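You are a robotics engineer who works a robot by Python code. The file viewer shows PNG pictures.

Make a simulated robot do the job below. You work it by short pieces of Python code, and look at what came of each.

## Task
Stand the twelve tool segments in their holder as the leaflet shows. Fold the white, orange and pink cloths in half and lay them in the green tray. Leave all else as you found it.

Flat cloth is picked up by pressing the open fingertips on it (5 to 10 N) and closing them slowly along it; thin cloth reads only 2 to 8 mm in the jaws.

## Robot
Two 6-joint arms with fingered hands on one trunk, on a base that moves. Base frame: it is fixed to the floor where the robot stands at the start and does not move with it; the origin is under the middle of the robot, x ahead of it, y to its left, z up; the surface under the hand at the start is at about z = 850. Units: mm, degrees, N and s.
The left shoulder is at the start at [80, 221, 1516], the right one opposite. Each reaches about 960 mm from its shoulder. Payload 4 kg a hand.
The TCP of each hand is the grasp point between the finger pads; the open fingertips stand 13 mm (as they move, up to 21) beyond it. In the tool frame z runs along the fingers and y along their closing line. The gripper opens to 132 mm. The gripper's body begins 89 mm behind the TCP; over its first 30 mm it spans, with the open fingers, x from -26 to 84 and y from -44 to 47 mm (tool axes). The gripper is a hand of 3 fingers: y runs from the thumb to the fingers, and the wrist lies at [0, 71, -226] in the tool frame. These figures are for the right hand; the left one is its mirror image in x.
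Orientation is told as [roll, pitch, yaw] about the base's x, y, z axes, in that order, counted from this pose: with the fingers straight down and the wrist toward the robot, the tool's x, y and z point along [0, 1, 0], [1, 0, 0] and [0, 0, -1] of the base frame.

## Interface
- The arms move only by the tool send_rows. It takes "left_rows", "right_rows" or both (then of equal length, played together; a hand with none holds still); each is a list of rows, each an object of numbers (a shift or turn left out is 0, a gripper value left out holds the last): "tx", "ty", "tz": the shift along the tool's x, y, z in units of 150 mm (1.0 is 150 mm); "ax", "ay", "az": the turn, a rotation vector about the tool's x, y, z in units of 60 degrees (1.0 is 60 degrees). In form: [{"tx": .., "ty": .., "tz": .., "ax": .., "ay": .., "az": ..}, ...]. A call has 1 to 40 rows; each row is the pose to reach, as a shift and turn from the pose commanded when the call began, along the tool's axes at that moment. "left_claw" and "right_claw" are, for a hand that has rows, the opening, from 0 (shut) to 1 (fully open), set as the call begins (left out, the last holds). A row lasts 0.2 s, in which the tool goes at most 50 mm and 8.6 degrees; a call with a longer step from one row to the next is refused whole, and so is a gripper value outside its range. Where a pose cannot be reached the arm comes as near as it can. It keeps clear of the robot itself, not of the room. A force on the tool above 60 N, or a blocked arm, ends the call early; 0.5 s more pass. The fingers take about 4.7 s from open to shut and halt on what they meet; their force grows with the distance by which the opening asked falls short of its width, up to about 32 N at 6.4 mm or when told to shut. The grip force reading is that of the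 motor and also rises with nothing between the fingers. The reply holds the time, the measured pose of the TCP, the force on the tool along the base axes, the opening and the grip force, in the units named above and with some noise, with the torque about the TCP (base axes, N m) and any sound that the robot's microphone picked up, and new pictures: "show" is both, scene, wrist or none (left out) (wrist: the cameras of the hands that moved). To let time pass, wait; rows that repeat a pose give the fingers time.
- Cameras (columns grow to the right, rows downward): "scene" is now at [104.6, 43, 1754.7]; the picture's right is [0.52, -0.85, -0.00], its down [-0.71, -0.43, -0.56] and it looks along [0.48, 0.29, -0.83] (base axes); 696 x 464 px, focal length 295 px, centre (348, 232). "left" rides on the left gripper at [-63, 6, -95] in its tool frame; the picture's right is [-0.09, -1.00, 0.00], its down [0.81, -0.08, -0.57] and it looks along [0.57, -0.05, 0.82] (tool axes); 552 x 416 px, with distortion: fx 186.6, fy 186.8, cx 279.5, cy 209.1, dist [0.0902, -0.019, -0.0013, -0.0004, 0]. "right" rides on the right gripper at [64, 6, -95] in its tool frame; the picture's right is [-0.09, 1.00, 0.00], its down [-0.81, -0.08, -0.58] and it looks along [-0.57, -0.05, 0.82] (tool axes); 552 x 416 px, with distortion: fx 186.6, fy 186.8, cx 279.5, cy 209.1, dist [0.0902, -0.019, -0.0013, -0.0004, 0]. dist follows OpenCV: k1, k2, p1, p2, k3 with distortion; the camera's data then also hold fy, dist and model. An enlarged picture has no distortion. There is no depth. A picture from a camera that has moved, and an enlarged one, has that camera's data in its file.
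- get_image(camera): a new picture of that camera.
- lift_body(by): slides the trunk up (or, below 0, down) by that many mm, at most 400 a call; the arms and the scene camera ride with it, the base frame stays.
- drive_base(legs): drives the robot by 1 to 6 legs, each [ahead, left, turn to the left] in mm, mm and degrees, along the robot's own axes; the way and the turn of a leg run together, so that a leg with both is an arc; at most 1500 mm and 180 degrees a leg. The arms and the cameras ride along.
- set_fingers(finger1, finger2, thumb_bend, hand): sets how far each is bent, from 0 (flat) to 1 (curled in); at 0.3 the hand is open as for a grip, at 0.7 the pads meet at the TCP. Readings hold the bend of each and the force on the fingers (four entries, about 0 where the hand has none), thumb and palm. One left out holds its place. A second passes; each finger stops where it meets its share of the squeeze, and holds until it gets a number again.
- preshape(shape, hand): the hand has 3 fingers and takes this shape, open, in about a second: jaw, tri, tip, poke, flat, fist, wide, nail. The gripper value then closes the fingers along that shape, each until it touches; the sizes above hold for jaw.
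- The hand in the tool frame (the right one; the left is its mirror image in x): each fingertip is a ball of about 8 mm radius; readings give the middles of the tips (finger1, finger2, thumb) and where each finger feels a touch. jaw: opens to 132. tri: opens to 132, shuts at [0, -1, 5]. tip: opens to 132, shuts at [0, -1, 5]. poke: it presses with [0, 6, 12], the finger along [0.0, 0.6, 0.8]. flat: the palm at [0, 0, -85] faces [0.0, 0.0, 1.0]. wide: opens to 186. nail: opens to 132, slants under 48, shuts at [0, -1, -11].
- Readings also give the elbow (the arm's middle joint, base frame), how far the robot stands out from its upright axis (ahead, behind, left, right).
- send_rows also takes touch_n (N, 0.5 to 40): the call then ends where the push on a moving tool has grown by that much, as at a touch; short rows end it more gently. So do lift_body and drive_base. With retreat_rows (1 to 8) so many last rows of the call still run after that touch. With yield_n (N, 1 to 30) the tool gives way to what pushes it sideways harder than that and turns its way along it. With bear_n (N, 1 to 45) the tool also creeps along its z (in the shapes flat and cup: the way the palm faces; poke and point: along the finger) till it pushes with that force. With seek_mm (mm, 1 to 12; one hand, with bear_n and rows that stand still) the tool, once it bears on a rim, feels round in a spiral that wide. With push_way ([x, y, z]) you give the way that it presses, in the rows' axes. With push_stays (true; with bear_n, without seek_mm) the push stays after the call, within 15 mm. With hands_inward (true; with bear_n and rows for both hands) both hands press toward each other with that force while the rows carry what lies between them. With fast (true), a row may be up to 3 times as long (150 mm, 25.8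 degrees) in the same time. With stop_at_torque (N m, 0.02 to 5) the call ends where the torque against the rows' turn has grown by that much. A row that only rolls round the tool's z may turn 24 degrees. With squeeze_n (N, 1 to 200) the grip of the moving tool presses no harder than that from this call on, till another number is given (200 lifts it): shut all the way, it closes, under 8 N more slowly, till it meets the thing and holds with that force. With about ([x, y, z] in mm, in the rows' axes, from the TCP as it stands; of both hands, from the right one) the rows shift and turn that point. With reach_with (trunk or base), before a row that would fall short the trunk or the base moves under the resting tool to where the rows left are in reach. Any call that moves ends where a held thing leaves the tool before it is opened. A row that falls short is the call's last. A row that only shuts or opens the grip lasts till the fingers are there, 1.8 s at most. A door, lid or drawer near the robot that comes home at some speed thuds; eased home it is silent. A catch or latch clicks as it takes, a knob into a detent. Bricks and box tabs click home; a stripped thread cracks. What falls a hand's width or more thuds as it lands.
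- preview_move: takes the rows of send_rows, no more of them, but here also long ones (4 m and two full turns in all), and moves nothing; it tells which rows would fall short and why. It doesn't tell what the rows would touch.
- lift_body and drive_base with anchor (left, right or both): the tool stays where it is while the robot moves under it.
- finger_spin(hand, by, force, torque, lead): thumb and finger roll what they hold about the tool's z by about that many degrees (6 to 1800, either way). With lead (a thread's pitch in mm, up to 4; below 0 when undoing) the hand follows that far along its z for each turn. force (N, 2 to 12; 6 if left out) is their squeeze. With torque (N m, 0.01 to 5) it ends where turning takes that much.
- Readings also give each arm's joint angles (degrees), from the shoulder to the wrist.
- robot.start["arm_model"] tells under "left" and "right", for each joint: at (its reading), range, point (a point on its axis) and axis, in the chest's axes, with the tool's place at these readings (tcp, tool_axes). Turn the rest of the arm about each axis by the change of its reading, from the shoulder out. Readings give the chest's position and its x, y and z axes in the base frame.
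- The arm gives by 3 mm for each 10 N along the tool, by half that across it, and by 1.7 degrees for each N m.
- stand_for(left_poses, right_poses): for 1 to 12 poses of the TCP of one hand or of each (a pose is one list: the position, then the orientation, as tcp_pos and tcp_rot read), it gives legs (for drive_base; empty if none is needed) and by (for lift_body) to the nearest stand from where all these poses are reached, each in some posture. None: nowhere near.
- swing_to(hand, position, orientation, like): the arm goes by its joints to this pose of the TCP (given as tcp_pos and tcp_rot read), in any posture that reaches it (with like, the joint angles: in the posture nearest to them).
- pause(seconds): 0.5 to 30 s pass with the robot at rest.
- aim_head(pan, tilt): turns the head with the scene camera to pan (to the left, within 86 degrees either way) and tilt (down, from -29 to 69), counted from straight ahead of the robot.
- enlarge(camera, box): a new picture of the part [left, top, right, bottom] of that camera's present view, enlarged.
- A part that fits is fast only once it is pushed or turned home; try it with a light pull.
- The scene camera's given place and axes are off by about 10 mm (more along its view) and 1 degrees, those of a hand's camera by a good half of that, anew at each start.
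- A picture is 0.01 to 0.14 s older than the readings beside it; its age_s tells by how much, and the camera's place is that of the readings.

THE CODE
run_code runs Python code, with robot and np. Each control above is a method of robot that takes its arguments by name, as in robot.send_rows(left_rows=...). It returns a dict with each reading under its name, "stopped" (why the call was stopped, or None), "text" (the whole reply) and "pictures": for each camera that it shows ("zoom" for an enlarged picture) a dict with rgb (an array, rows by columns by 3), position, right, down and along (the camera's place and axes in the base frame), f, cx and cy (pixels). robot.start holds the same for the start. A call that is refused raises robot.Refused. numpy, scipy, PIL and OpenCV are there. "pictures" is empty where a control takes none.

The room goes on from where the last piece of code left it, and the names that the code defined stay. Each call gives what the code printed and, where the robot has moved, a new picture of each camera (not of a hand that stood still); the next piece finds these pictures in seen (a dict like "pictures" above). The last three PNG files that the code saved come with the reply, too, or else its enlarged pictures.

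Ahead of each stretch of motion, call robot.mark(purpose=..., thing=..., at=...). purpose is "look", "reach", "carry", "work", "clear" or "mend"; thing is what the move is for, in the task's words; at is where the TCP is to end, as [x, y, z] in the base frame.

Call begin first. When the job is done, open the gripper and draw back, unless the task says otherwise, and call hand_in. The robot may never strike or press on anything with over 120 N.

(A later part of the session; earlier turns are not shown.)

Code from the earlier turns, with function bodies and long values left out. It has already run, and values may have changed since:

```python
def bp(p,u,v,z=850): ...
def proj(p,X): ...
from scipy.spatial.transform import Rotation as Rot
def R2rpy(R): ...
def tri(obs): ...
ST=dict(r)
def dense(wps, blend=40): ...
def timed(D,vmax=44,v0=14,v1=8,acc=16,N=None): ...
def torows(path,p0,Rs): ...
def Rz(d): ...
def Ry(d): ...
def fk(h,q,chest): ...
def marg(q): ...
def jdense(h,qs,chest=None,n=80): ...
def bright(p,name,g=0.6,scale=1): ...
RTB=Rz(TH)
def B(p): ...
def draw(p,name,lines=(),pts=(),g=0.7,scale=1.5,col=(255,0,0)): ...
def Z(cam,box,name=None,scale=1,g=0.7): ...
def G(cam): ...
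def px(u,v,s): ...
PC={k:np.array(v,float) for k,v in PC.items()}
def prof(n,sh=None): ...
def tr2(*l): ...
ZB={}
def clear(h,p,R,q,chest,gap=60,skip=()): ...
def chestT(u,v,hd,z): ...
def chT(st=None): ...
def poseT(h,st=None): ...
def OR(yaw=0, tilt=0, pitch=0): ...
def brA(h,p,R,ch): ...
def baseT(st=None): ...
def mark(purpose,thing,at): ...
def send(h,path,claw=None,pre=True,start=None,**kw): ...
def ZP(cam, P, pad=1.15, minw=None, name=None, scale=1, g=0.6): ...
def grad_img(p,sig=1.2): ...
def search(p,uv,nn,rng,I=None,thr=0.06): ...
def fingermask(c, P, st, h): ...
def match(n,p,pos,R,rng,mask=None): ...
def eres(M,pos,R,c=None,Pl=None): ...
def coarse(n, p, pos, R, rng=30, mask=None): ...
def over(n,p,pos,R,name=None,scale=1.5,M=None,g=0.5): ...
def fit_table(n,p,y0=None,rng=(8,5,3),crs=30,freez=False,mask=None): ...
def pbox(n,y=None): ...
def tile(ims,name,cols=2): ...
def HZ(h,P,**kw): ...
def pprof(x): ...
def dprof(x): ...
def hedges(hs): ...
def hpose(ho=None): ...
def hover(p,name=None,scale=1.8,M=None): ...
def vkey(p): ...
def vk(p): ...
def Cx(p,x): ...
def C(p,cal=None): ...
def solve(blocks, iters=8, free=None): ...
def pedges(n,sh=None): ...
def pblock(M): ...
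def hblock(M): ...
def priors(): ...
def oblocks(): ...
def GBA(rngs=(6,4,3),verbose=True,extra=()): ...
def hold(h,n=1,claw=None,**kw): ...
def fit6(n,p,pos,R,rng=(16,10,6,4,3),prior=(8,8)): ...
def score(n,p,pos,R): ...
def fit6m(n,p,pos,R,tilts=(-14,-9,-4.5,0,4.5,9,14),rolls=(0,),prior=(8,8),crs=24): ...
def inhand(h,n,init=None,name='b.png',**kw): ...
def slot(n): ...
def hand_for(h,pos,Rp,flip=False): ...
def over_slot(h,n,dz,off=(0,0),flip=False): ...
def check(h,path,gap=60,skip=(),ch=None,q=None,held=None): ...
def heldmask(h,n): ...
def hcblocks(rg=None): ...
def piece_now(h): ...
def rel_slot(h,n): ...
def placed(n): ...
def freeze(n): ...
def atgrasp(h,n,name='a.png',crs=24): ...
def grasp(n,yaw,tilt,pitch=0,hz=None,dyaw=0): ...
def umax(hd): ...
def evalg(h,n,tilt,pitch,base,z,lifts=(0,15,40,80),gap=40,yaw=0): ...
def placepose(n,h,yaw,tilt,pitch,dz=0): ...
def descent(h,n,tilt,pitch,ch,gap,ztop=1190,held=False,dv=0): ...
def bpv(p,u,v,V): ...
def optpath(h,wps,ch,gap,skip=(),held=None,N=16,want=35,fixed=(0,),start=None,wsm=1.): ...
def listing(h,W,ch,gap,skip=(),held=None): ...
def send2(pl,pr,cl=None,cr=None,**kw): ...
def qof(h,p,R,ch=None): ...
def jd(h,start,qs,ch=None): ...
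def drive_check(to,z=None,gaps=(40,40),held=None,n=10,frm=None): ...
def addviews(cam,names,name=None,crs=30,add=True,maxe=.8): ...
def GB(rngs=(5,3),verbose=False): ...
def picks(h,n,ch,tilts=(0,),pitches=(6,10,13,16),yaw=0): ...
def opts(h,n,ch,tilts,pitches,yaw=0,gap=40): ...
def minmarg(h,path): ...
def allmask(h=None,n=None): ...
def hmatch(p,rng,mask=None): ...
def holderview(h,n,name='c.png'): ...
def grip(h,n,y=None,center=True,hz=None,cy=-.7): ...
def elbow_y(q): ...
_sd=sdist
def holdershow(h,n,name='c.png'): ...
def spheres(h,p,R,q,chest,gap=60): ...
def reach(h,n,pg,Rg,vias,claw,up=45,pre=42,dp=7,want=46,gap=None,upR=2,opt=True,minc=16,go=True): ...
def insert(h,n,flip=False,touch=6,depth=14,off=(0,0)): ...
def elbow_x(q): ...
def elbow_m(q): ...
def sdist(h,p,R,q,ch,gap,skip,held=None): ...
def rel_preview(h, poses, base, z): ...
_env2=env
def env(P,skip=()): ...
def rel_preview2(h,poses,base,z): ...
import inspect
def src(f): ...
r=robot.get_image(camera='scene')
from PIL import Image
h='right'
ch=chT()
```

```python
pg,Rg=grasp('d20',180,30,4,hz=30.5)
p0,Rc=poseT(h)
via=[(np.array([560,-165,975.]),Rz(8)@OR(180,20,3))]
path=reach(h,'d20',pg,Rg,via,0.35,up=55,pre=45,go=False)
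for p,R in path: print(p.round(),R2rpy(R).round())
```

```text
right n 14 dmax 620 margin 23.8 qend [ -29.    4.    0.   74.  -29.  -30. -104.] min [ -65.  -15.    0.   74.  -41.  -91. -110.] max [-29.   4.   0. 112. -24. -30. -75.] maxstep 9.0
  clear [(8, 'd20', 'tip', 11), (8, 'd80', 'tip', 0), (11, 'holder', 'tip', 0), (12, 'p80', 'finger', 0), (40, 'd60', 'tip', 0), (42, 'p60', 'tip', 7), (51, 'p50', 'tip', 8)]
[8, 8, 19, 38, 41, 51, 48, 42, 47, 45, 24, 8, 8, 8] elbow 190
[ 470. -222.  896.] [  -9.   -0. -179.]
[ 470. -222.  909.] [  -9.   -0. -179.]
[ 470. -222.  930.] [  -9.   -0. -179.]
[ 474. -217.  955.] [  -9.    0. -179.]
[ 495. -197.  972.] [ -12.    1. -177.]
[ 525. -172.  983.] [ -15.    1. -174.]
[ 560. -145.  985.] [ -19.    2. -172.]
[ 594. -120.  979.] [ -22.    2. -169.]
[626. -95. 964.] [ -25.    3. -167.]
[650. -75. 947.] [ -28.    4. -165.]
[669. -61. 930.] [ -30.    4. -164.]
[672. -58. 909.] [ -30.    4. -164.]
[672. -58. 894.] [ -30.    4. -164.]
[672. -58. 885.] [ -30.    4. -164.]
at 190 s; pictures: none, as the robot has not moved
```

```python
mark('reach','die 20',pg); send(h,path,claw=0.35)
y,z=atgrasp(h,'d20')
```

```text
t 194.0 stopped None base [ 255.1 -400.    34.5] chestz 1558.0
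right [671.2 -56.7 885.7] z [-0.078  0.495 -0.865] y [-0.958 -0.278 -0.073] F [0.3 0.2 1.2] M [-0.11  0.07  0.  ] gap 45.6 grip 0.0 q [ -29.    4.    0.   74.  -29.  -30. -104.]
seen [671.4 -56.4  15.7 850.4] was [671.6 -56.   16. ] e 0.34 grip point in tool [1.9 0.  3.8] tips [[12.2, 30.9, 6.1], [-12.6, 30.8, 4.6], [-0.1, -32.4, 3.9]]
at 194 s; pictures: scene, right, a.png
```

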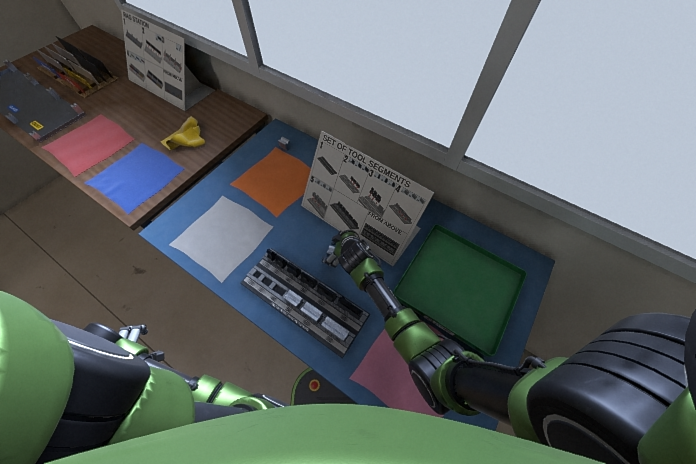

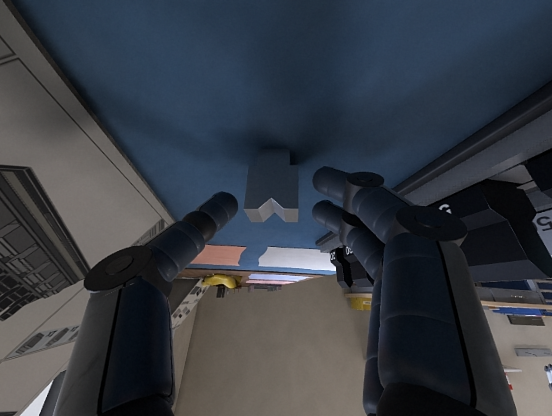

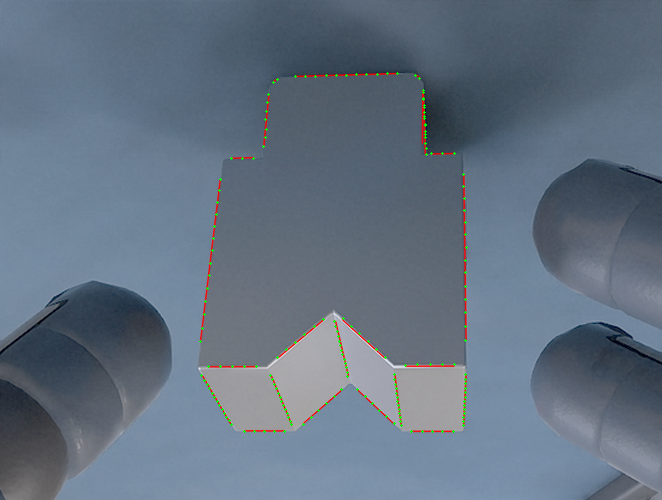

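```python
freeze('d20'); z=grip(h,'d20',y,hz=30.5)
```

```text
offset [ 2.1  0.7 -0.3]
t 194.9 stopped None base [ 255.1 -400.    34.5] chestz 1558.1
right [671.4 -58.6 884.7] z [-0.078  0.495 -0.865] y [-0.958 -0.278 -0.073] F [-0.8  0.3  1.7] M [-0.15  0.04 -0.04] gap 24.8 grip 5.7 q [ -29.    4.    0.   74.  -29.  -30. -104.]
  >> right_touch: [[12.1, 15.5, 6.9], [-10.4, 14.4, 6.1], [-0.3, -16.0, 4.3]]
t 195.7 stopped None base [ 255.1 -400.    34.5] chestz 1558.0
right [671.1 -58.4 884.2] z [-0.078  0.495 -0.865] y [-0.958 -0.278 -0.073] F [-0.1  0.9  1. ] M [-0.13  0.06 -0.02] gap 25.8 grip 32.7 q [ -29.    4.    0.   74.  -29.  -30. -104.]
  >> right_touch: [[12.3, 15.3, 5.5], [-11.0, 14.9, 5.2], [-0.3, -14.8, 3.3]]
  tips [[12.2, 20.2, 4.6], [-12.0, 20.2, 5.2], [-0.2, -19.7, 3.0]] ff [16.0, 15.4, 0.0, 0.0, 31.6, 0.0]
piece [671.6 -56.3 851.1] rot(u,v,z) [ 1.62 -2.62 15.38] e 0.28 130 [111, 111, 111, 111, 52, 38, 29] | in tool [14.8  1.4 29.7] [ 112.  -109.6  -27.1]
at 196 s; pictures: scene, right, a.png
```

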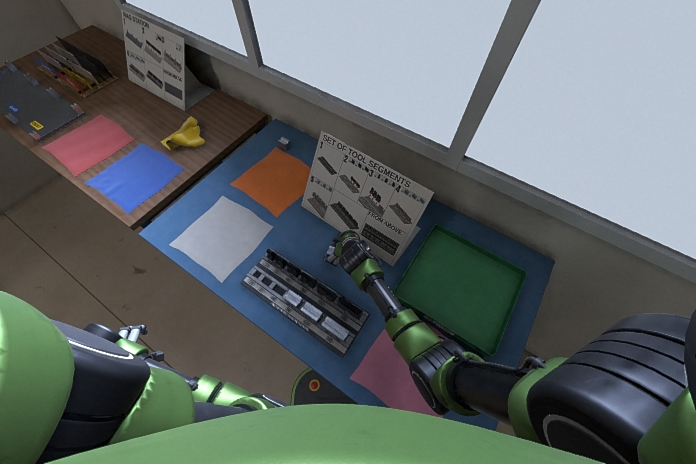

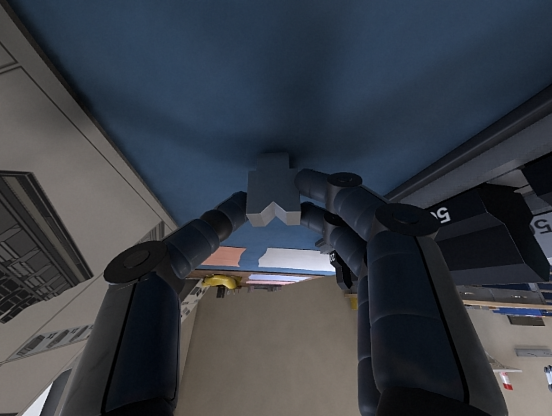

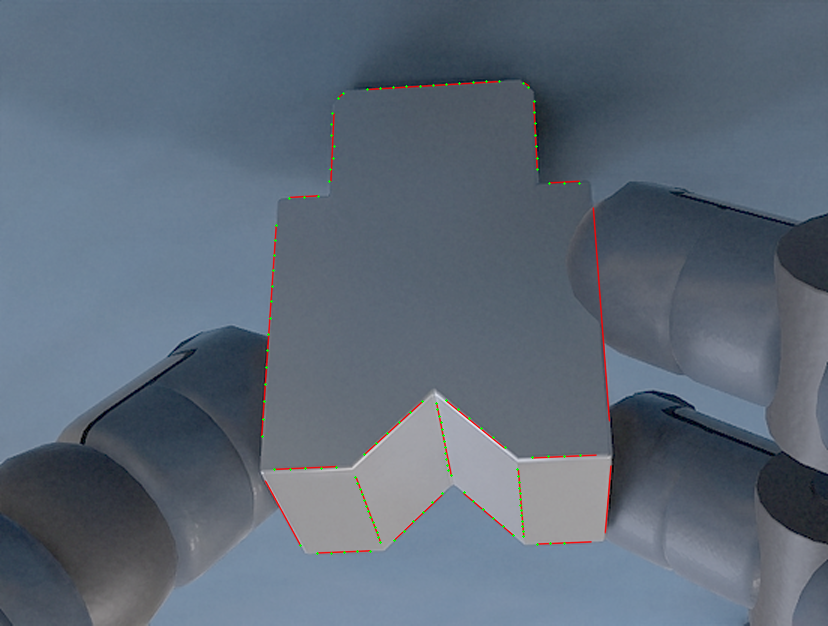

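```python
n='d20'; p0,Rc=poseT(h); ch=chT()
e=over_slot(h,n,14); print(e[0],R2rpy(e[1]),brA(h,*e,ch))
a=(p0+[0,0,35],Rc); b=(e[0]+[0,0,42],e[1])
mid=(np.array([560,40,985.]),(Rot.from_matrix(Rc)*Rot.from_rotvec(.6*(Rot.from_matrix(Rc).inv()*Rot.from_matrix(e[1])).as_rotvec())).as_matrix())
W=optpath(h,[a,mid,b],ch,30,skip=('table',),held=n,N=12,want=34)
path=timed(dense([(p0,Rc)]+W+[e],22),v0=8,v1=6,acc=8)
check(h,path,30,held=n); listing(h,path,ch,30,skip=('table',),held=n)
```

```text
[465.97682683  96.90787372 916.22872103] [ -28.59122444    1.37230448 -178.33348882] (array([-61.31426306,  27.60454774,   0.        ,  46.50528924, -51.51057146, -60.86044305, -54.53538945]), np.float64(688.8864236602595))
right n 13 dmax 689 margin 44.5 qend [-61.  28.   0.  47. -52. -61. -55.] min [ -61.   -9.    0.   47.  -52.  -65. -110.] max [-29.  28.   0.  95. -15. -25. -55.] maxstep 18.0
  clear [(11, 'table*', 'held', 0), (13, 'holder*', 'held', 12), (25, 'p40*', 'held', 6), (25, 'table', 'tip', 0), (27, 'p20', 'finger', 12), (27, 'p50*', 'held', 5), (28, 'holder', 'tip', 12)]
[671. -58. 896.] [ -30.    4. -164.] d 611 m 66 [(61, 'p50', 'finger'), (62, 'p60', 'finger')] 60
[670. -59. 916.] [ -30.    4. -164.] d 595 m 64 [(68, 'p50', 'finger'), (68, 'p60', 'finger')] 71
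[654. -61. 933.] [ -35.    4. -163.] d 577 m 61 [(62, 'p60', 'finger'), (65, 'p50', 'finger')] 76
[630. -64. 950.] [ -41.    3. -162.] d 559 m 57 [(52, 'p50', 'finger'), (53, 'p60', 'finger')] 60
[596. -61. 970.] [ -48.    3. -162.] d 544 m 53 [(35, 'p50', 'tip'), (45, 'p60', 'finger')] 36
[558. -42. 981.] [ -51.    2. -163.] d 541 m 52 [(40, 'p50', 'tip'), (52, 'p40', 'tip')] 27
[527. -11. 980.] [ -49.    1. -166.] d 553 m 55 [(49, 'p40', 'tip'), (50, 'p50', 'tip')] 25
[503.  24. 973.] [ -43.    0. -170.] d 578 m 53 [(43, 'p30', 'tip'), (44, 'p40', 'tip')] 32
[485.  57. 966.] [ -37.    0. -174.] d 611 m 49 [(43, 'p30', 'tip'), (49, 'p20', 'tip')] 44
[473.  82. 961.] [ -32.    1. -177.] d 642 m 47 [(46, 'p20', 'tip'), (49, 'p30', 'tip')] 50
[466.  96. 944.] [ -29.    1. -178.] d 670 m 46 [(42, 'p20', 'finger'), (47, 'p30', 'finger')] 40
[466.  97. 926.] [ -29.    1. -178.] d 682 m 46 [(32, 'p20', 'finger'), (35, 'p30', 'finger')] 23
[466.  97. 916.] [ -29.    1. -178.] d 689 m 45 [(27, 'p20', 'finger'), (28, 'holder', 'tip')] 13
at 196 s; pictures: none, as the robot has not moved
```

```python
for midp in ([560,40,985.],[570,10,985.],[550,-10,985.]):
    mid=(np.array(midp),mid[1])
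    path=timed(dense([(p0,Rc),(p0+[0,0,50],Rc),mid,(e[0]+[0,0,55],e[1]),e],45),v0=8,v1=6,acc=8)
    Qs=check(h,path,30,held=n); print([round(elbow_m(q)) for q in Qs],[round(elbow_x(q)) for q in Qs],[round(elbow_y(q)) for q in Qs])
```

```text
right n 12 dmax 689 margin 44.5 qend [-61.  28.   0.  47. -52. -61. -55.] min [ -61.    3.    0.   47.  -52.  -67. -107.] max [-29.  28.   0.  85. -26. -32. -55.] maxstep 8.0
  clear [(11, 'table*', 'held', 0), (13, 'holder*', 'held', 11), (25, 'table', 'tip', 0), (27, 'p20', 'finger', 11), (27, 'p30*', 'held', 5), (27, 'p40*', 'held', 5), (28, 'holder', 'tip', 11)]
[52, 54, 52, 42, 25, 4, -22, -49, -73, -89, -97, -101] [125, 122, 121, 126, 135, 145, 153, 159, 163, 168, 171, 174] [192, 194, 192, 182, 165, 144, 118, 91, 67, 51, 43, 39]
right n 12 dmax 689 margin 44.5 qend [-61.  28.   0.  47. -52. -61. -55.] min [ -61.    2.    0.   47.  -52.  -67. -107.] max [-29.  28.   0.  87. -26. -32. -55.] maxstep 8.0
  clear [(11, 'table*', 'held', 0), (13, 'holder*', 'held', 11), (25, 'table', 'tip', 0), (27, 'p20', 'finger', 11), (27, 'p30*', 'held', 6), (27, 'p40*', 'held', 5), (28, 'holder', 'tip', 11)]
[52, 54, 53, 46, 32, 12, -15, -45, -72, -89, -97, -101] [125, 121, 118, 120, 126, 135, 146, 155, 162, 167, 171, 174] [192, 194, 193, 186, 172, 152, 125, 95, 68, 51, 43, 39]
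right n 12 dmax 689 margin 44.5 qend [-61.  28.   0.  47. -52. -61. -55.] min [ -61.    1.    0.   47.  -52.  -68. -107.] max [-29.  28.   0.  90. -26. -32. -55.] maxstep 9.0
  clear [(11, 'table*', 'held', 0), (13, 'holder*', 'held', 11), (25, 'table', 'tip', 0), (26, 'p40*', 'held', 5), (27, 'p20', 'finger', 11), (28, 'holder', 'tip', 11), (28, 'p30', 'finger', 11)]
[52, 55, 55, 52, 44, 26, -5, -39, -70, -88, -97, -101] [125, 120, 115, 112, 113, 120, 135, 149, 160, 167, 171, 174] [192, 195, 195, 192, 184, 166, 135, 101, 70, 52, 43, 39]
at 196 s; pictures: none, as the robot has not moved
```

```python
mid=(np.array([560,40,985.]),mid[1])
path=timed(dense([(p0,Rc),(p0+[0,0,50],Rc),mid,(e[0]+[0,0,55],e[1]),e],45),v0=8,v1=6,acc=8)
pv=robot.preview_move(right_rows=torows(path,p0,Rc)); print(pv['text'][:500])
print(ST['right_elbow'], fk(h,np.array(ST['right_joint angles']),ch)[2][1]@RTB.T)
```

```text
every row is in reach
right fingertips at the last pose, as now bent (base frame): [[273.0, 363.0, 906.0], [258.0, 378.0, 918.0], [295.0, 397.0, 915.0]]
[674.0, -41.0, 1187.0] [ 674.04980766  -38.73758874 1186.40441998]
at 196 s; pictures: scene
```

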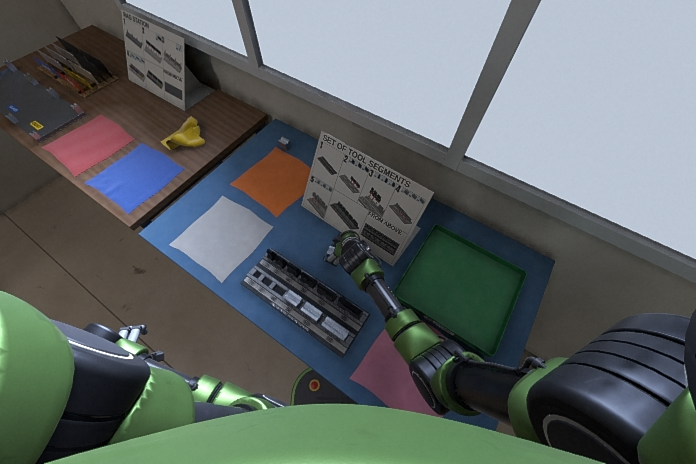

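```python
mark('carry','die 20',over_slot(h,n,-11)[0]); send(h,path)
z=inhand(h,n); rel_slot(h,n); zc=holdershow(h,n)
```

```text
t 198.8 stopped None base [ 255.1 -400.    34.5] chestz 1558.0
right [464.7  95.5 917. ] z [ 0.006  0.479 -0.878] y [-0.999 -0.033 -0.024] F [ 0.   0.6 -0.9] M [-0.12  0.04 -0.04] gap 26.2 grip 31.8 q [-61.  27.   0.  48. -51. -61. -55.]
  >> right_touch: [[12.3, 15.0, 5.1], [-9.4, 14.4, 4.9], [-0.3, -15.2, 2.8]]
piece [464.3  96.5 883.8] rot(u,v,z) [-0.26 -0.2   1.18] e 0.23 130 [120, 120, 120, 120, 92, 48, 46] | in tool [15.   1.1 29.6] [ 111.7 -109.7  -27.5]
  vs slot [-1.09 -1.57 14.79] rot [-0.26 -0.2   0.4 ]
at 199 s; pictures: scene, right, b.png, c.png
```

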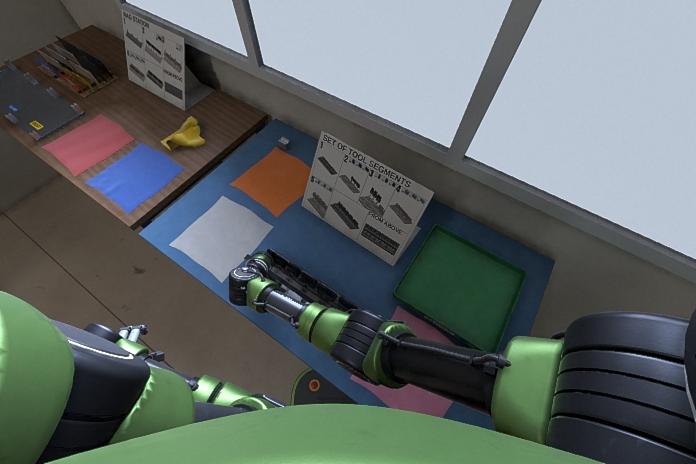

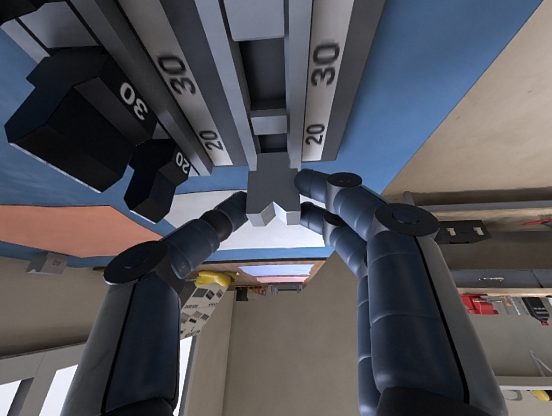

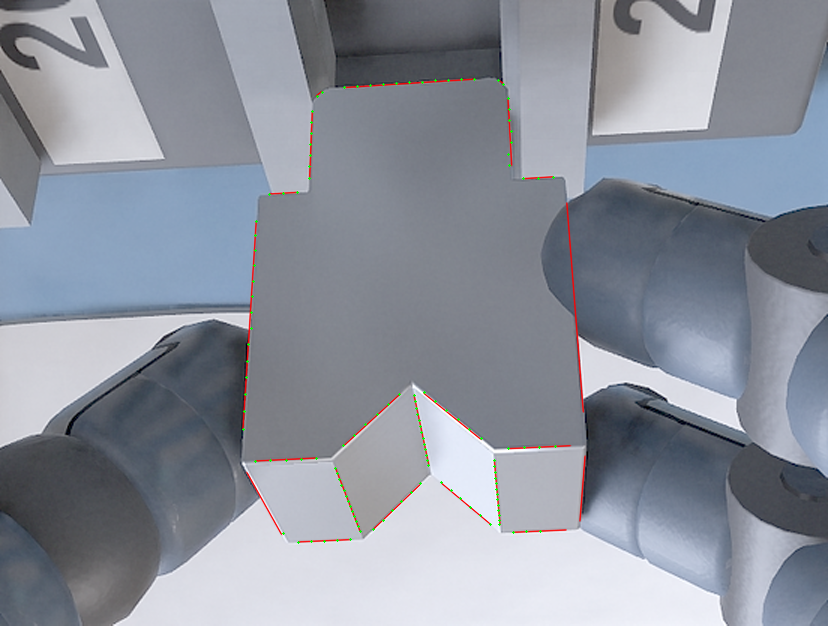

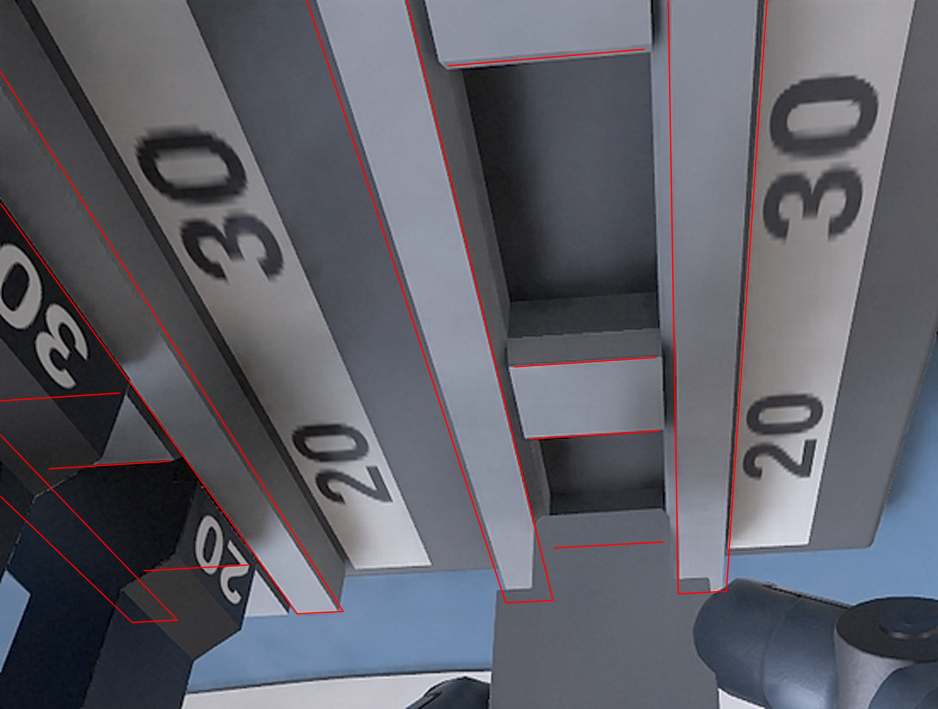

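```python
o=insert(h,n,touch=6)
z=inhand(h,n); rel_slot(h,n)
```

```text
right n 6 dmax 706 margin 33.4 qend [-61.  31.   0.  35. -55. -56. -47.] min [-61.  28.   0.  35. -55. -60. -54.] max [-61.  31.   0.  46. -52. -56. -47.] maxstep 2.0
  clear [(-10, 'holder*', 'held', 4), (4, 'table*', 'held', 5), (7, 'p30', 'finger', 5), (11, 'p20', 'finger', 5), (19, 'table', 'tip', 5), (30, 'd50', 'cam', 5), (43, 'p40', 'finger', 5)]
t 200.8 stopped stopped in row 6 (right hand): the force on the tool changed by as much as was asked; the commanded pose now lies on the row's line, as far along as the tool got base [ 255.1 -400.    34.5] chestz 1558.0
right [466.5  97.5 891.6] z [ 0.005  0.482 -0.876] y [-1.    -0.024 -0.019] F [-0.3 -0.4  1.5] M [-0.2   0.   -0.08] gap 25.8 grip 32.6 q [-61.  31.   0.  36. -55. -57. -48.]
  >> right_touch: [[11.4, 15.2, 5.0], [-10.5, 15.4, 3.9], [-0.7, -15.2, 3.1]]
  vs slot [  0.57   0.52 -10.6 ] rot [-0.07  0.1  -0.1 ]
piece [466.   98.8 858.4] rot(u,v,z) [0.02 0.24 0.82] e 0.16 113 [102, 102, 101, 101, 79, 58, 31] | in tool [14.9  1.1 29.6] [ 111.6 -109.8  -27.3]
  vs slot [  0.65   0.68 -10.6 ] rot [0.02 0.24 0.03]
at 201 s; pictures: scene, right, b.png
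```

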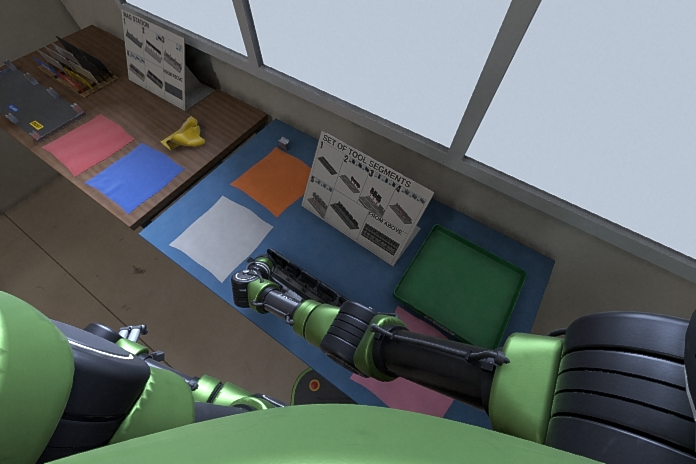

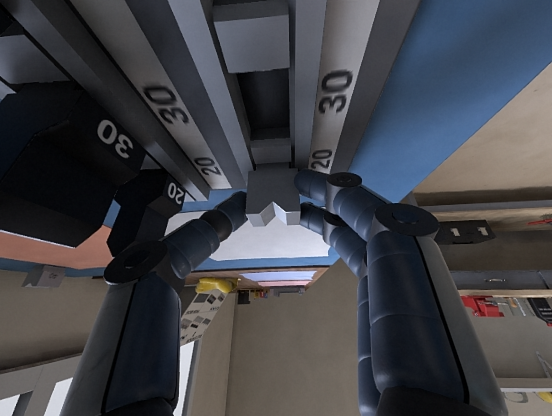

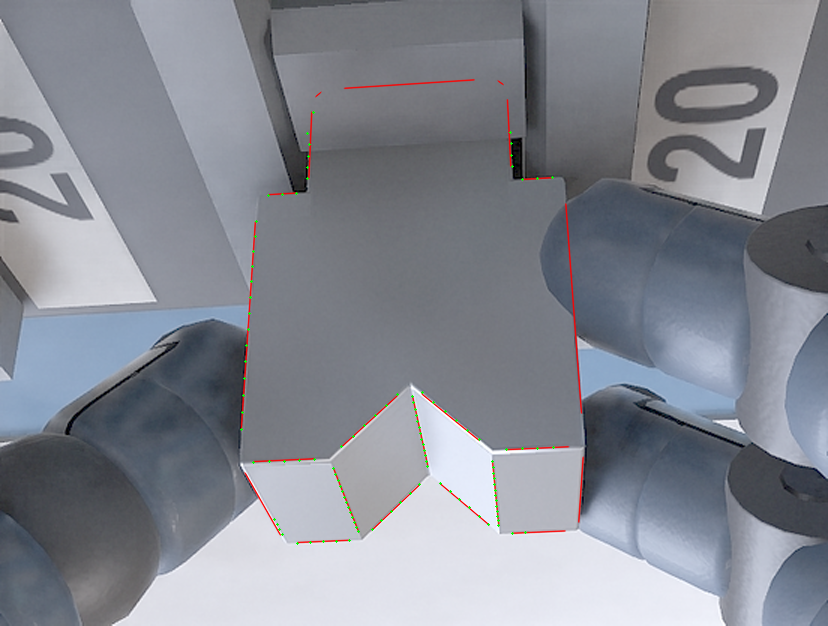

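```python
placed('d20')
for base,z,nm,u,vc in [((200,240,0),1558,'white',505,318),((120,240,0),1558,'white',505,318),((360,240,0),1558,'orange',815,327),((360,-400,0),1558,'tray',835,-472),((150,-400,0),1558,'pink',515,-464)]:
    ch_=chestT(*base,z)
    for hh,sg in (('left',1),('right',-1)):
        for dz,pt_ in ((0,0),(210,15)):
            p=np.array([u,vc+sg*100,864+dz]); R=OR(0,0,pt_); q,d=brA(hh,p,R,ch_)
            print(nm,base,hh,dz,q.round(),round(d),'m',round(marg(q)),'elb',round(elbow_x(q)),round(elbow_y(q)),clear(hh,p,R,q,ch_,50,('table',))[:2])
```

```text
white (200, 240, 0) left 0 [  -8.  -11.    0.   92.    6. -120.    9.] 554 m -5 elb 40 226 [(216, 'holder', 'cam'), (226, 'p20', 'cam')]
white (200, 240, 0) left 210 [ -10.  -19.    0.  136.    7. -141.   15.] 342 m -26 elb -11 236 [(328, 'p20', 'tip'), (334, 'holder', 'tip')]
white (200, 240, 0) right 0 [ -34.   -2.    0.   83.   23. -114.   37.] 587 m 1 elb 93 208 [(63, 'holder', 'finger'), (85, 'p20', 'finger')]
white (200, 240, 0) right 210 [ -41.   -8.    0.  126.   23. -135.   55.] 394 m -20 elb 64 229 [(177, 'p20', 'tip'), (186, 'd20', 'tip')]
white (120, 240, 0) left 0 [  -7.    1.    0.   79.    5. -120.    7.] 600 m -5 elb 119 216 [(216, 'holder', 'cam'), (226, 'p20', 'cam')]
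white (120, 240, 0) left 210 [  -8.   -6.    0.  125.    5. -143.   11.] 401 m -28 elb 71 221 [(328, 'p20', 'tip'), (334, 'holder', 'tip')]
white (120, 240, 0) right 0 [ -28.    9.    0.   70.   19. -114.   30.] 631 m 1 elb 158 176 [(63, 'holder', 'finger'), (85, 'p20', 'finger')]
white (120, 240, 0) right 210 [ -32.    2.    0.  116.   20. -138.   45.] 446 m -23 elb 116 194 [(177, 'p20', 'tip'), (186, 'd20', 'tip')]
orange (360, 240, 0) left 0 [  -4.   13.    0.   65.    3. -117.    5.] 646 m -2 elb 192 212 [(82, 'd40', 'finger'), (156, 'frame', 'wrist')]
orange (360, 240, 0) left 210 [  -5.    4.    0.  114.    3. -142.    7.] 457 m -27 elb 137 215 [(208, 'd40', 'tip'), (215, 'frame', 'finger')]
orange (360, 240, 0) right 0 [ -25.   21.    0.   52.   17. -110.   26.] 678 m 5 elb 230 148 [(17, 'leaf', 'wrist'), (47, 'stand', 'tip')]
orange (360, 240, 0) right 210 [ -29.   11.    0.  104.   17. -136.   39.] 501 m -21 elb 171 168 [(65, 'leaf', 'tip'), (135, 'stand', 'tip')]
tray (360, -400, 0) left 0 [ -23.   24.    0.   48.   15. -109.   23.] 686 m 6 elb 248 148 [(-4, 'tray', 'tip'), (55, 'leaf', 'wrist')]
tray (360, -400, 0) left 210 [ -26.   13.    0.  102.   15. -137.   35.] 510 m -22 elb 182 169 [(88, 'leaf', 'finger'), (174, 'stand', 'tip')]
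tray (360, -400, 0) right 0 [  -6.   17.    0.   59.    4. -116.    6.] 661 m -1 elb 217 206 [(-4, 'tray', 'tip'), (147, 'frame', 'wrist')]
tray (360, -400, 0) right 210 [  -7.    7.    0.  110.    5. -141.   10.] 475 m -26 elb 156 211 [(181, 'tray', 'tip'), (206, 'frame', 'finger')]
pink (150, -400, 0) left 0 [ -28.    5.    0.   75.   19. -115.   30.] 615 m 0 elb 135 189 [(59, 'holder', 'finger'), (79, 'p80', 'finger')]
pink (150, -400, 0) left 210 [ -32.   -2.    0.  120.   20. -138.   45.] 426 m -23 elb 97 207 [(174, 'p80', 'tip'), (182, 'd80', 'tip')]
pink (150, -400, 0) right 0 [  -9.   -2.    0.   83.    7. -120.   10.] 589 m -5 elb 100 217 [(87, 'tray', 'finger'), (212, 'holder', 'cam')]
pink (150, -400, 0) right 210 [ -11.   -9.    0.  127.    8. -143.   16.] 388 m -28 elb 53 225 [(217, 'tray', 'tip'), (323, 'p80', 'tip')]
at 201 s; pictures: none, as the robot has not moved
```

```python
def tryposes(lst,yaw=180,toe=0,sep=100):
  for base,z,nm,u,vc in lst:
    ch_=chestT(*base,z)
    for hh,sg in (('left',1),('right',-1)):
        for dz,pt_ in ((0,0),(30,20),(210,0)):
            p=np.array([u,vc+sg*sep,864+dz]); R=Ry(-pt_)@OR(yaw+sg*toe,0,0); q,d=brA(hh,p,R,ch_)
            print(nm,base,hh,dz,q.round(),round(d),'m',round(marg(q)),'elb',round(elbow_x(q)),round(elbow_y(q)),clear(hh,p,R,q,ch_,50,('table',))[:2])
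tryposes([((150,240,0),1558,'white',505,318),((150,240,12),1558,'white',505,318),((340,240,10),1558,'orange',815,327),((340,-400,-10),1558,'tray',835,-472),((150,-400,-10),1558,'pink',515,-464)])
```

```text
white (150, 240, 0) left 0 [ -12.  -24.    0.  102.  -12.  -39. -161.] 512 m 11 elb -43 246 [(262, 'holder', 'finger'), (270, 'p20', 'block')]
white (150, 240, 0) left 30 [ -18.  -34.    0.  105.  -52.  -20. -121.] 495 m 32 elb -94 276 [(263, 'holder', 'finger'), (283, 'd20', 'block')]
white (150, 240, 0) left 210 [ -12.  -25.    0.  138.   -8.  -74. -169.] 331 m 3 elb -47 246 [(329, 'holder', 'tip'), (330, 'p20', 'tip')]
white (150, 240, 0) right 0 [ -45.  -13.    0.   93.  -34.  -55. -122.] 547 m 50 elb 40 254 [(51, 'p20', 'cam'), (60, 'd20', 'cam')]
white (150, 240, 0) right 30 [-57. -19.   0.  97. -62. -55. -96.] 532 m 47 elb 26 296 [(64, 'holder', 'tip'), (77, 'd20', 'cam')]
white (150, 240, 0) right 210 [ -45.  -12.    0.  128.  -27.  -86. -141.] 383 m 19 elb 45 249 [(176, 'p20', 'tip'), (187, 'd20', 'tip')]
white (150, 240, 12) left 0 [ -24.  -17.    0.   97.  -12.  -41. -161.] 534 m 11 elb 7 251 [(262, 'holder', 'finger'), (270, 'p20', 'block')]
white (150, 240, 12) left 30 [ -29.  -27.    0.  102.  -44.  -22. -130.] 511 m 39 elb -44 287 [(263, 'holder', 'finger'), (283, 'd20', 'block')]
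white (150, 240, 12) left 210 [ -24.  -16.    0.  132.   -8.  -76. -168.] 363 m 4 elb 11 250 [(329, 'holder', 'tip'), (330, 'p20', 'tip')]
white (150, 240, 12) right 0 [ -36.  -20.    0.   99.  -36.  -55. -117.] 525 m 46 elb 0 275 [(51, 'p20', 'cam'), (60, 'd20', 'cam')]
white (150, 240, 12) right 30 [-52. -25.   0. 101. -63. -61. -90.] 515 m 41 elb -3 321 [(64, 'holder', 'tip'), (77, 'd20', 'cam')]
white (150, 240, 12) right 210 [ -36.  -20.    0.  134.  -29.  -86. -137.] 351 m 13 elb 2 274 [(176, 'p20', 'tip'), (187, 'd20', 'tip')]
orange (340, 240, 10) left 0 [ -17.   -1.    0.   81.   -7.  -41. -169.] 593 m 3 elb 106 211 [(77, 'd40', 'finger'), (217, 'leaf', 'block')]
orange (340, 240, 10) left 30 [ -19.  -11.    0.   91.  -22.  -21. -155.] 559 m 17 elb 39 233 [(104, 'd40', 'tip'), (230, 'frame', 'finger')]
orange (340, 240, 10) left 210 [ -17.    0.    0.  116.   -5.  -76. -173.] 447 m -1 elb 113 209 [(195, 'frame', 'finger'), (201, 'd40', 'tip')]
orange (340, 240, 10) right 0 [ -24.   -4.    0.   85.  -28.  -50. -134.] 580 m 38 elb 84 216 [(6, 'leaf', 'cam'), (47, 'stand', 'tip')]
orange (340, 240, 10) right 30 [ -32.  -12.    0.   92.  -57.  -43. -107.] 555 m 54 elb 37 244 [(42, 'leaf', 'tip'), (52, 'stand', 'tip')]
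orange (340, 240, 10) right 210 [ -24.   -3.    0.  119.  -21.  -82. -150.] 429 m 22 elb 92 213 [(71, 'leaf', 'finger'), (143, 'stand', 'cam')]
tray (340, -400, -10) left 0 [ -20.   -3.    0.   84.  -26.  -48. -138.] 586 m 34 elb 93 214 [(-4, 'tray', 'tip'), (20, 'leaf', 'cam')]
tray (340, -400, -10) left 30 [ -27.  -12.    0.   91.  -55.  -39. -111.] 558 m 54 elb 40 238 [(15, 'tray', 'tip'), (35, 'leaf', 'cam')]
tray (340, -400, -10) left 210 [ -20.   -2.    0.  118.  -19.  -81. -153.] 436 m 19 elb 100 211 [(85, 'leaf', 'cam'), (158, 'stand', 'cam')]
tray (340, -400, -10) right 0 [ -19.    3.    0.   78.   -9.  -41. -167.] 607 m 5 elb 127 203 [(-4, 'tray', 'tip'), (212, 'frame', 'body')]
tray (340, -400, -10) right 30 [ -21.   -8.    0.   88.  -26.  -22. -150.] 571 m 22 elb 60 226 [(15, 'tray', 'tip'), (222, 'frame', 'finger')]
tray (340, -400, -10) right 210 [ -19.    4.    0.  112.   -6.  -76. -172.] 465 m 0 elb 132 201 [(185, 'tray', 'tip'), (186, 'frame', 'finger')]
pink (150, -400, -10) left 0 [ -34.  -19.    0.   98.  -34.  -53. -122.] 527 m 47 elb 2 269 [(46, 'p80', 'cam'), (58, 'd80', 'cam')]
pink (150, -400, -10) left 30 [-49. -25.   0. 101. -63. -56. -93.] 515 m 41 elb -9 316 [(60, 'holder', 'tip'), (74, 'd80', 'cam')]
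pink (150, -400, -10) left 210 [ -34.  -19.    0.  134.  -27.  -84. -141.] 354 m 13 elb 4 268 [(173, 'p80', 'tip'), (183, 'd80', 'tip')]
pink (150, -400, -10) right 0 [ -25.  -16.    0.   96.  -15.  -42. -157.] 536 m 15 elb 11 250 [(82, 'tray', 'finger'), (258, 'holder', 'finger')]
pink (150, -400, -10) right 30 [ -31.  -26.    0.  102.  -48.  -25. -124.] 513 m 40 elb -38 288 [(107, 'tray', 'tip'), (259, 'holder', 'finger')]
pink (150, -400, -10) right 210 [ -25.  -16.    0.  131.  -10.  -77. -166.] 367 m 6 elb 16 248 [(209, 'tray', 'tip'), (324, 'p80', 'tip')]
at 201 s; pictures: none, as the robot has not moved
```

```python
p0,Rc=poseT(h); ch=chT(); q0=qof(h,p0,Rc)
for g in (30,38,42,46): print(g,clear(h,p0,Rc,q0,ch,g,('table',))[:4])
qp=np.array([35,-22,0,128,-8,-78,-112.])
pp,Rp,_=fk(h,qp,ch); print(pp.round(),R2rpy(Rp).round())
a=(p0+[-2,0,25],Rc); b=(p0+[-8,-8,70],Rc)
qb=qof(h,*b); print(qb.round())
for qm in ([-50,5,0,100,-35,-75,-80],[-45,10,0,105,-35,-75,-80]):
  for qm2 in ([0,-10,0,125,-15,-78,-110],):
    D=dense([(p0,Rc),a,b],15)+jdense(h,[qb,qm,qm2,qp],ch)[1:]
    path=[(p0,Rc)]+timed(D,v0=8,v1=10,acc=10)
    Qs=check(h,path,40,skip=('table',)); print([round(elbow_m(q)) for q in Qs]); print([tuple(p.round().astype(int).tolist()) for p,R in path])
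    print(robot.preview_move(right_rows=torows(path,p0,Rc))['text'][:100])
```

```text
30 [(-1, 'd20', 'tip'), (3, 'holder', 'tip'), (9, 'p30', 'finger'), (12, 'p20', 'finger')]
38 [(3, 'd20', 'tip'), (3, 'holder', 'tip'), (8, 'p30', 'finger'), (12, 'p20', 'finger')]
42 [(3, 'holder', 'tip'), (5, 'd20', 'tip'), (8, 'p30', 'finger'), (12, 'p20', 'finger')]
46 [(3, 'holder', 'tip'), (7, 'd20', 'tip'), (8, 'p30', 'finger'), (11, 'p20', 'finger')]
[ 755. -486. 1036.] [-24. -19. 123.]
[-62.  23.   0.  62. -48. -68. -63.]
right n 22 dmax 705 margin 19.0 qend [  35.  -22.    0.  128.   -8.  -78. -112.] min [ -62.  -22.    0.   37.  -55.  -78. -112.] max [ 35.  31.   0. 128.  -8. -57. -48.] maxstep 10.0
  clear [(3, 'holder', 'tip', 0), (4, 'd20', 'tip', 0), (8, 'p30', 'finger', 0), (12, 'p20', 'finger', 0), (33, 'd50', 'cam', 0), (55, 'leaf', 'tip', 14), (59, 'p40', 'tip', 5)]
[-116, -107, -94, -80, -53, -28, -7, 12, 29, 44, 57, 67, 75, 80, 82, 81, 71, 55, 35, 17, 3, -6]
[(466, 98, 892), (465, 97, 904), (463, 96, 927), (459, 90, 959), (489, 71, 975), (525, 49, 987), (560, 26, 997), (594, -1, 1005), (626, -29, 1013), (656, -60, 1020), (683, -93, 1026), (708, -128, 1031), (730, -165, 1036), (749, -204, 1041), (763, -245, 1044), (774, -287, 1046), (780, -330, 1048), (781, -374, 1048), (777, -416, 1046), (769, -450, 1043), (761, -473, 1039), (755, -486, 1036)]
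every row is in reach
right fingertips at the last pose, as now bent (base frame): [[864.0, 141.0, 1
right n 23 dmax 705 margin 19.0 qend [  35.  -22.    0.  128.   -8.  -78. -112.] min [ -62.  -22.    0.   37.  -55.  -78. -112.] max [ 35.  31.   0. 128.  -8. -57. -48.] maxstep 10.0
  clear [(3, 'holder', 'tip', 0), (4, 'd20', 'tip', 0), (8, 'p30', 'finger', 0), (12, 'p20', 'finger', 0), (33, 'd50', 'cam', 0), (49, 'leaf', 'tip', 15), (61, 'p40', 'finger', 2)]
[-116, -107, -94, -80, -63, -43, -25, -7, 11, 27, 41, 54, 65, 73, 79, 81, 80, 73, 56, 36, 18, 3, -6]
[(466, 98, 892), (465, 97, 905), (463, 96, 927), (459, 90, 959), (488, 87, 986), (524, 77, 1008), (561, 60, 1025), (596, 37, 1037), (629, 11, 1047), (660, -18, 1054), (689, -51, 1059), (714, -86, 1062), (737, -123, 1064), (755, -163, 1065), (770, -204, 1065), (781, -246, 1063), (787, -289, 1061), (789, -332, 1058), (787, -375, 1054), (779, -417, 1049), (770, -450, 1043), (761, -473, 1039), (755, -486, 1036)]
every row is in reach
right fingertips at the last pose, as now bent (base frame): [[864.0, 141.0, 1
at 201 s; pictures: scene
```

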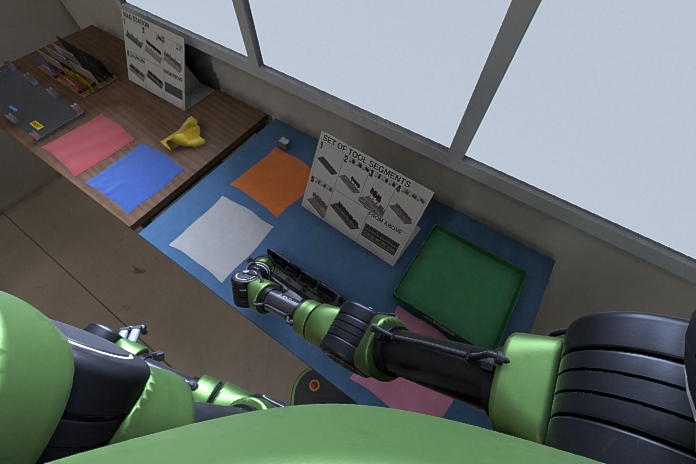

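```python
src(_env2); 
B1=(319,-280,-20); ch1=chestT(*B1,1558)
for pt_ in (14,16,18,20):
    pg,Rg=grasp('d30',0,0,pt_,hz=31)
    for dz in (0,20,40):
        q,d=brA('left',pg+[0,0,dz],Rg,ch1); print(pt_,dz,q.round(),round(d),round(marg(q)),clear('left',pg+[0,0,dz],Rg,q,ch1,48,('table','d30'))[:4])
```

```text
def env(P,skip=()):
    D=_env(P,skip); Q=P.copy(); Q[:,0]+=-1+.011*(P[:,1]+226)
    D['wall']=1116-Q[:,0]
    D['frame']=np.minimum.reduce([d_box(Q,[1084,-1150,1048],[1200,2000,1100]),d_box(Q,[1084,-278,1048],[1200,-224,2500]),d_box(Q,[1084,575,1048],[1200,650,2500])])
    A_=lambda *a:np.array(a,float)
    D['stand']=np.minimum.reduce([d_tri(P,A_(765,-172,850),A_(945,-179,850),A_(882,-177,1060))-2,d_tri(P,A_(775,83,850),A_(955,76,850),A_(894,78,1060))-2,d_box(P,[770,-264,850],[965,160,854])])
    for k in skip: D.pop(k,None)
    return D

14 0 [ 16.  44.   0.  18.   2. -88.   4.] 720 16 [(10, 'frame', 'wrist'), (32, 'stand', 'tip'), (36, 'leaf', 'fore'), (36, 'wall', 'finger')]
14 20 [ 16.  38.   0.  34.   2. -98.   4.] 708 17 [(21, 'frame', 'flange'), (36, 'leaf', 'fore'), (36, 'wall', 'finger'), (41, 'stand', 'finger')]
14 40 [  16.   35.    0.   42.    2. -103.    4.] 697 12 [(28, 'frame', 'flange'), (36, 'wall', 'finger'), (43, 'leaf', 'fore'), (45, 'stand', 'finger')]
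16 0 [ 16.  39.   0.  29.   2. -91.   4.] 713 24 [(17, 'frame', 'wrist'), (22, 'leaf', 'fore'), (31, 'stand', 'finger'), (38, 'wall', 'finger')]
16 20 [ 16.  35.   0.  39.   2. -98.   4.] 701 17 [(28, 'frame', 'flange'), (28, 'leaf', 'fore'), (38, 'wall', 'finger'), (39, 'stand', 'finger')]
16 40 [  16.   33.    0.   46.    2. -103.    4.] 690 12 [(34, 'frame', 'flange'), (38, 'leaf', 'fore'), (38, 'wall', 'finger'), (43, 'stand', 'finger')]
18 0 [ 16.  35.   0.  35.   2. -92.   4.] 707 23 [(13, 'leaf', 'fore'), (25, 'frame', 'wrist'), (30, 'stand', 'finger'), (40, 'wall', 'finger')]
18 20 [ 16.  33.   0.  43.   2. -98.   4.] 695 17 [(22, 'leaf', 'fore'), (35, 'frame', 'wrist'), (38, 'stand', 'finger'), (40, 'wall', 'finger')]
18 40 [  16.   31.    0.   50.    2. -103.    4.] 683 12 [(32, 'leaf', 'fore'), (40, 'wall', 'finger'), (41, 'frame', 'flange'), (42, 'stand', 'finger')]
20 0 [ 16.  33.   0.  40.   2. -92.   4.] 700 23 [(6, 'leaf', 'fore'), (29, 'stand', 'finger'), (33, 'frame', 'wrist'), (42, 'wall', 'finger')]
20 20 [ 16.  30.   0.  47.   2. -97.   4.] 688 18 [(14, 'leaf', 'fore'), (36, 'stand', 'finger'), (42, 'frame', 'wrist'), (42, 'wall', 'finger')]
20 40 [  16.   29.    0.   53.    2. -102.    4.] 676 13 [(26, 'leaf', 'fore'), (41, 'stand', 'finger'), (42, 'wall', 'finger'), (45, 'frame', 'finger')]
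at 201 s; pictures: none, as the robot has not moved
```

```python
b0=baseT()
for t in (30,34,38,42):
  for pt_ in (-5,0,6,12):
    for dy in (0,):
      best=None
      pg,Rg=grasp('d30',180,t,pt_,hz=31)
      for z in range(1560,1380,-10):
        ch_=chestT(*b0,z); q,d=brA('right',pg,Rg,ch_)
        if d<=708: best=z; break
      if best is None: print(t,pt_,'no'); continue
      s_,Rs=slot('d30'); Rp=Rs@OR(180,t,pt_*.7); pp=s_+[0,0,-10.6+31]-Rp[:,2]*4.4
      q2,d2=brA('right',pp,Rp,ch_)
      print(t,pt_,'z',best,q.round(),clear('right',pg,Rg,q,ch_,48,('table','d30'))[:3],'| place',round(d2),round(marg(q2)),round(elbow_x(q2)),round(elbow_y(q2)),clear('right',pp,Rp,q2,ch_,40,('table','d30'))[:3])
```

```text
30 -5 z 1460 [   7.   40.    0.   37.    7.  -33. -144.] [(-12, 'leaf', 'fore'), (13, 'wall', 'finger'), (25, 'frame', 'body')] | place 601 42 140 106 [(5, 'p40', 'finger'), (7, 'holder', 'tip'), (8, 'p30', 'finger')]
30 0 z 1480 [   6.   38.    0.   36.    4.  -26. -143.] [(-16, 'leaf', 'fore'), (17, 'wall', 'finger'), (30, 'frame', 'body')] | place 617 44 138 102 [(5, 'holder', 'tip'), (9, 'p40', 'finger'), (11, 'p30', 'finger')]
30 6 z 1500 [   5.   36.    0.   34.   -3.  -17. -138.] [(-25, 'leaf', 'fore'), (22, 'wall', 'finger'), (30, 'stand', 'tip')] | place 635 44 137 94 [(3, 'holder', 'tip'), (14, 'p40', 'finger'), (16, 'p30', 'finger')]
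30 12 z 1510 [   4.   34.    0.   35.  -19.  -10. -124.] [(-25, 'leaf', 'fore'), (28, 'stand', 'finger'), (28, 'wall', 'finger')] | place 647 42 136 87 [(1, 'holder', 'tip'), (18, 'd20', 'tip'), (19, 'p30', 'finger')]
34 -5 z 1460 [   8.   39.    0.   38.   13.  -31. -148.] [(1, 'leaf', 'fore'), (13, 'wall', 'finger'), (30, 'frame', 'flange')] | place 596 45 133 117 [(3, 'p40', 'finger'), (6, 'holder', 'tip'), (9, 'p30', 'finger')]
34 0 z 1480 [   7.   37.    0.   36.   12.  -24. -149.] [(-4, 'leaf', 'fore'), (17, 'wall', 'finger'), (31, 'stand', 'tip')] | place 612 45 132 113 [(4, 'holder', 'tip'), (7, 'p40', 'finger'), (12, 'p30', 'finger')]
34 6 z 1490 [   6.   34.    0.   39.    8.  -17. -147.] [(-10, 'leaf', 'fore'), (22, 'wall', 'finger'), (30, 'stand', 'tip')] | place 624 43 130 108 [(2, 'holder', 'tip'), (12, 'p40', 'finger'), (16, 'p30', 'finger')]
34 12 z 1500 [   5.   32.    0.   39.    1.  -10. -142.] [(-12, 'leaf', 'fore'), (27, 'wall', 'finger'), (28, 'stand', 'finger')] | place 636 42 130 101 [(0, 'holder', 'tip'), (18, 'd20', 'tip'), (18, 'd50', 'cam')]
38 -5 z 1460 [   9.   38.    0.   38.   21.  -29. -153.] [(13, 'leaf', 'fore'), (14, 'wall', 'finger'), (32, 'stand', 'tip')] | place 592 46 126 128 [(1, 'p40', 'finger'), (5, 'holder', 'tip'), (10, 'p30', 'finger')]
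38 0 z 1480 [   8.   37.    0.   36.   22.  -22. -157.] [(8, 'leaf', 'fore'), (17, 'wall', 'finger'), (31, 'stand', 'tip')] | place 609 45 126 124 [(4, 'holder', 'tip'), (6, 'p40', 'finger'), (11, 'd50', 'cam')]
38 6 z 1490 [   8.   34.    0.   37.   23.  -15. -160.] [(3, 'leaf', 'fore'), (22, 'wall', 'finger'), (30, 'stand', 'tip')] | place 621 43 125 118 [(2, 'holder', 'tip'), (10, 'd50', 'cam'), (11, 'p40', 'finger')]
38 12 z 1500 [   7.   32.    0.   37.   31.   -7. -170.] [(0, 'leaf', 'fore'), (27, 'wall', 'finger'), (28, 'stand', 'finger')] | place 633 42 124 112 [(0, 'holder', 'tip'), (10, 'd50', 'cam'), (16, 'p40', 'finger')]
42 -5 z 1460 [  10.   37.    0.   37.   29.  -27. -158.] [(14, 'wall', 'finger'), (25, 'leaf', 'fore'), (31, 'stand', 'tip')] | place 590 46 120 138 [(0, 'p40', 'finger'), (3, 'd50', 'cam'), (5, 'holder', 'tip')]
42 0 z 1480 [  10.   37.    0.   34.   35.  -20. -167.] [(17, 'wall', 'finger'), (20, 'leaf', 'fore'), (30, 'stand', 'tip')] | place 607 45 120 133 [(2, 'd50', 'cam'), (3, 'holder', 'tip'), (4, 'p40', 'finger')]
42 6 z 1490 [   9.   34.    0.   35.   44.  -13. -178.] [(15, 'leaf', 'fore'), (21, 'wall', 'finger'), (29, 'stand', 'finger')] | place 619 43 120 128 [(1, 'holder', 'tip'), (2, 'd50', 'cam'), (9, 'p40', 'finger')]
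42 12 z 1490 [  8.  31.   0.  39.  55.  -9. 168.] [(13, 'leaf', 'fore'), (27, 'stand', 'finger'), (27, 'wall', 'finger')] | place 625 42 119 124 [(-1, 'holder', 'tip'), (1, 'd50', 'cam'), (14, 'p40', 'finger')]
at 201 s; pictures: none, as the robot has not moved
```

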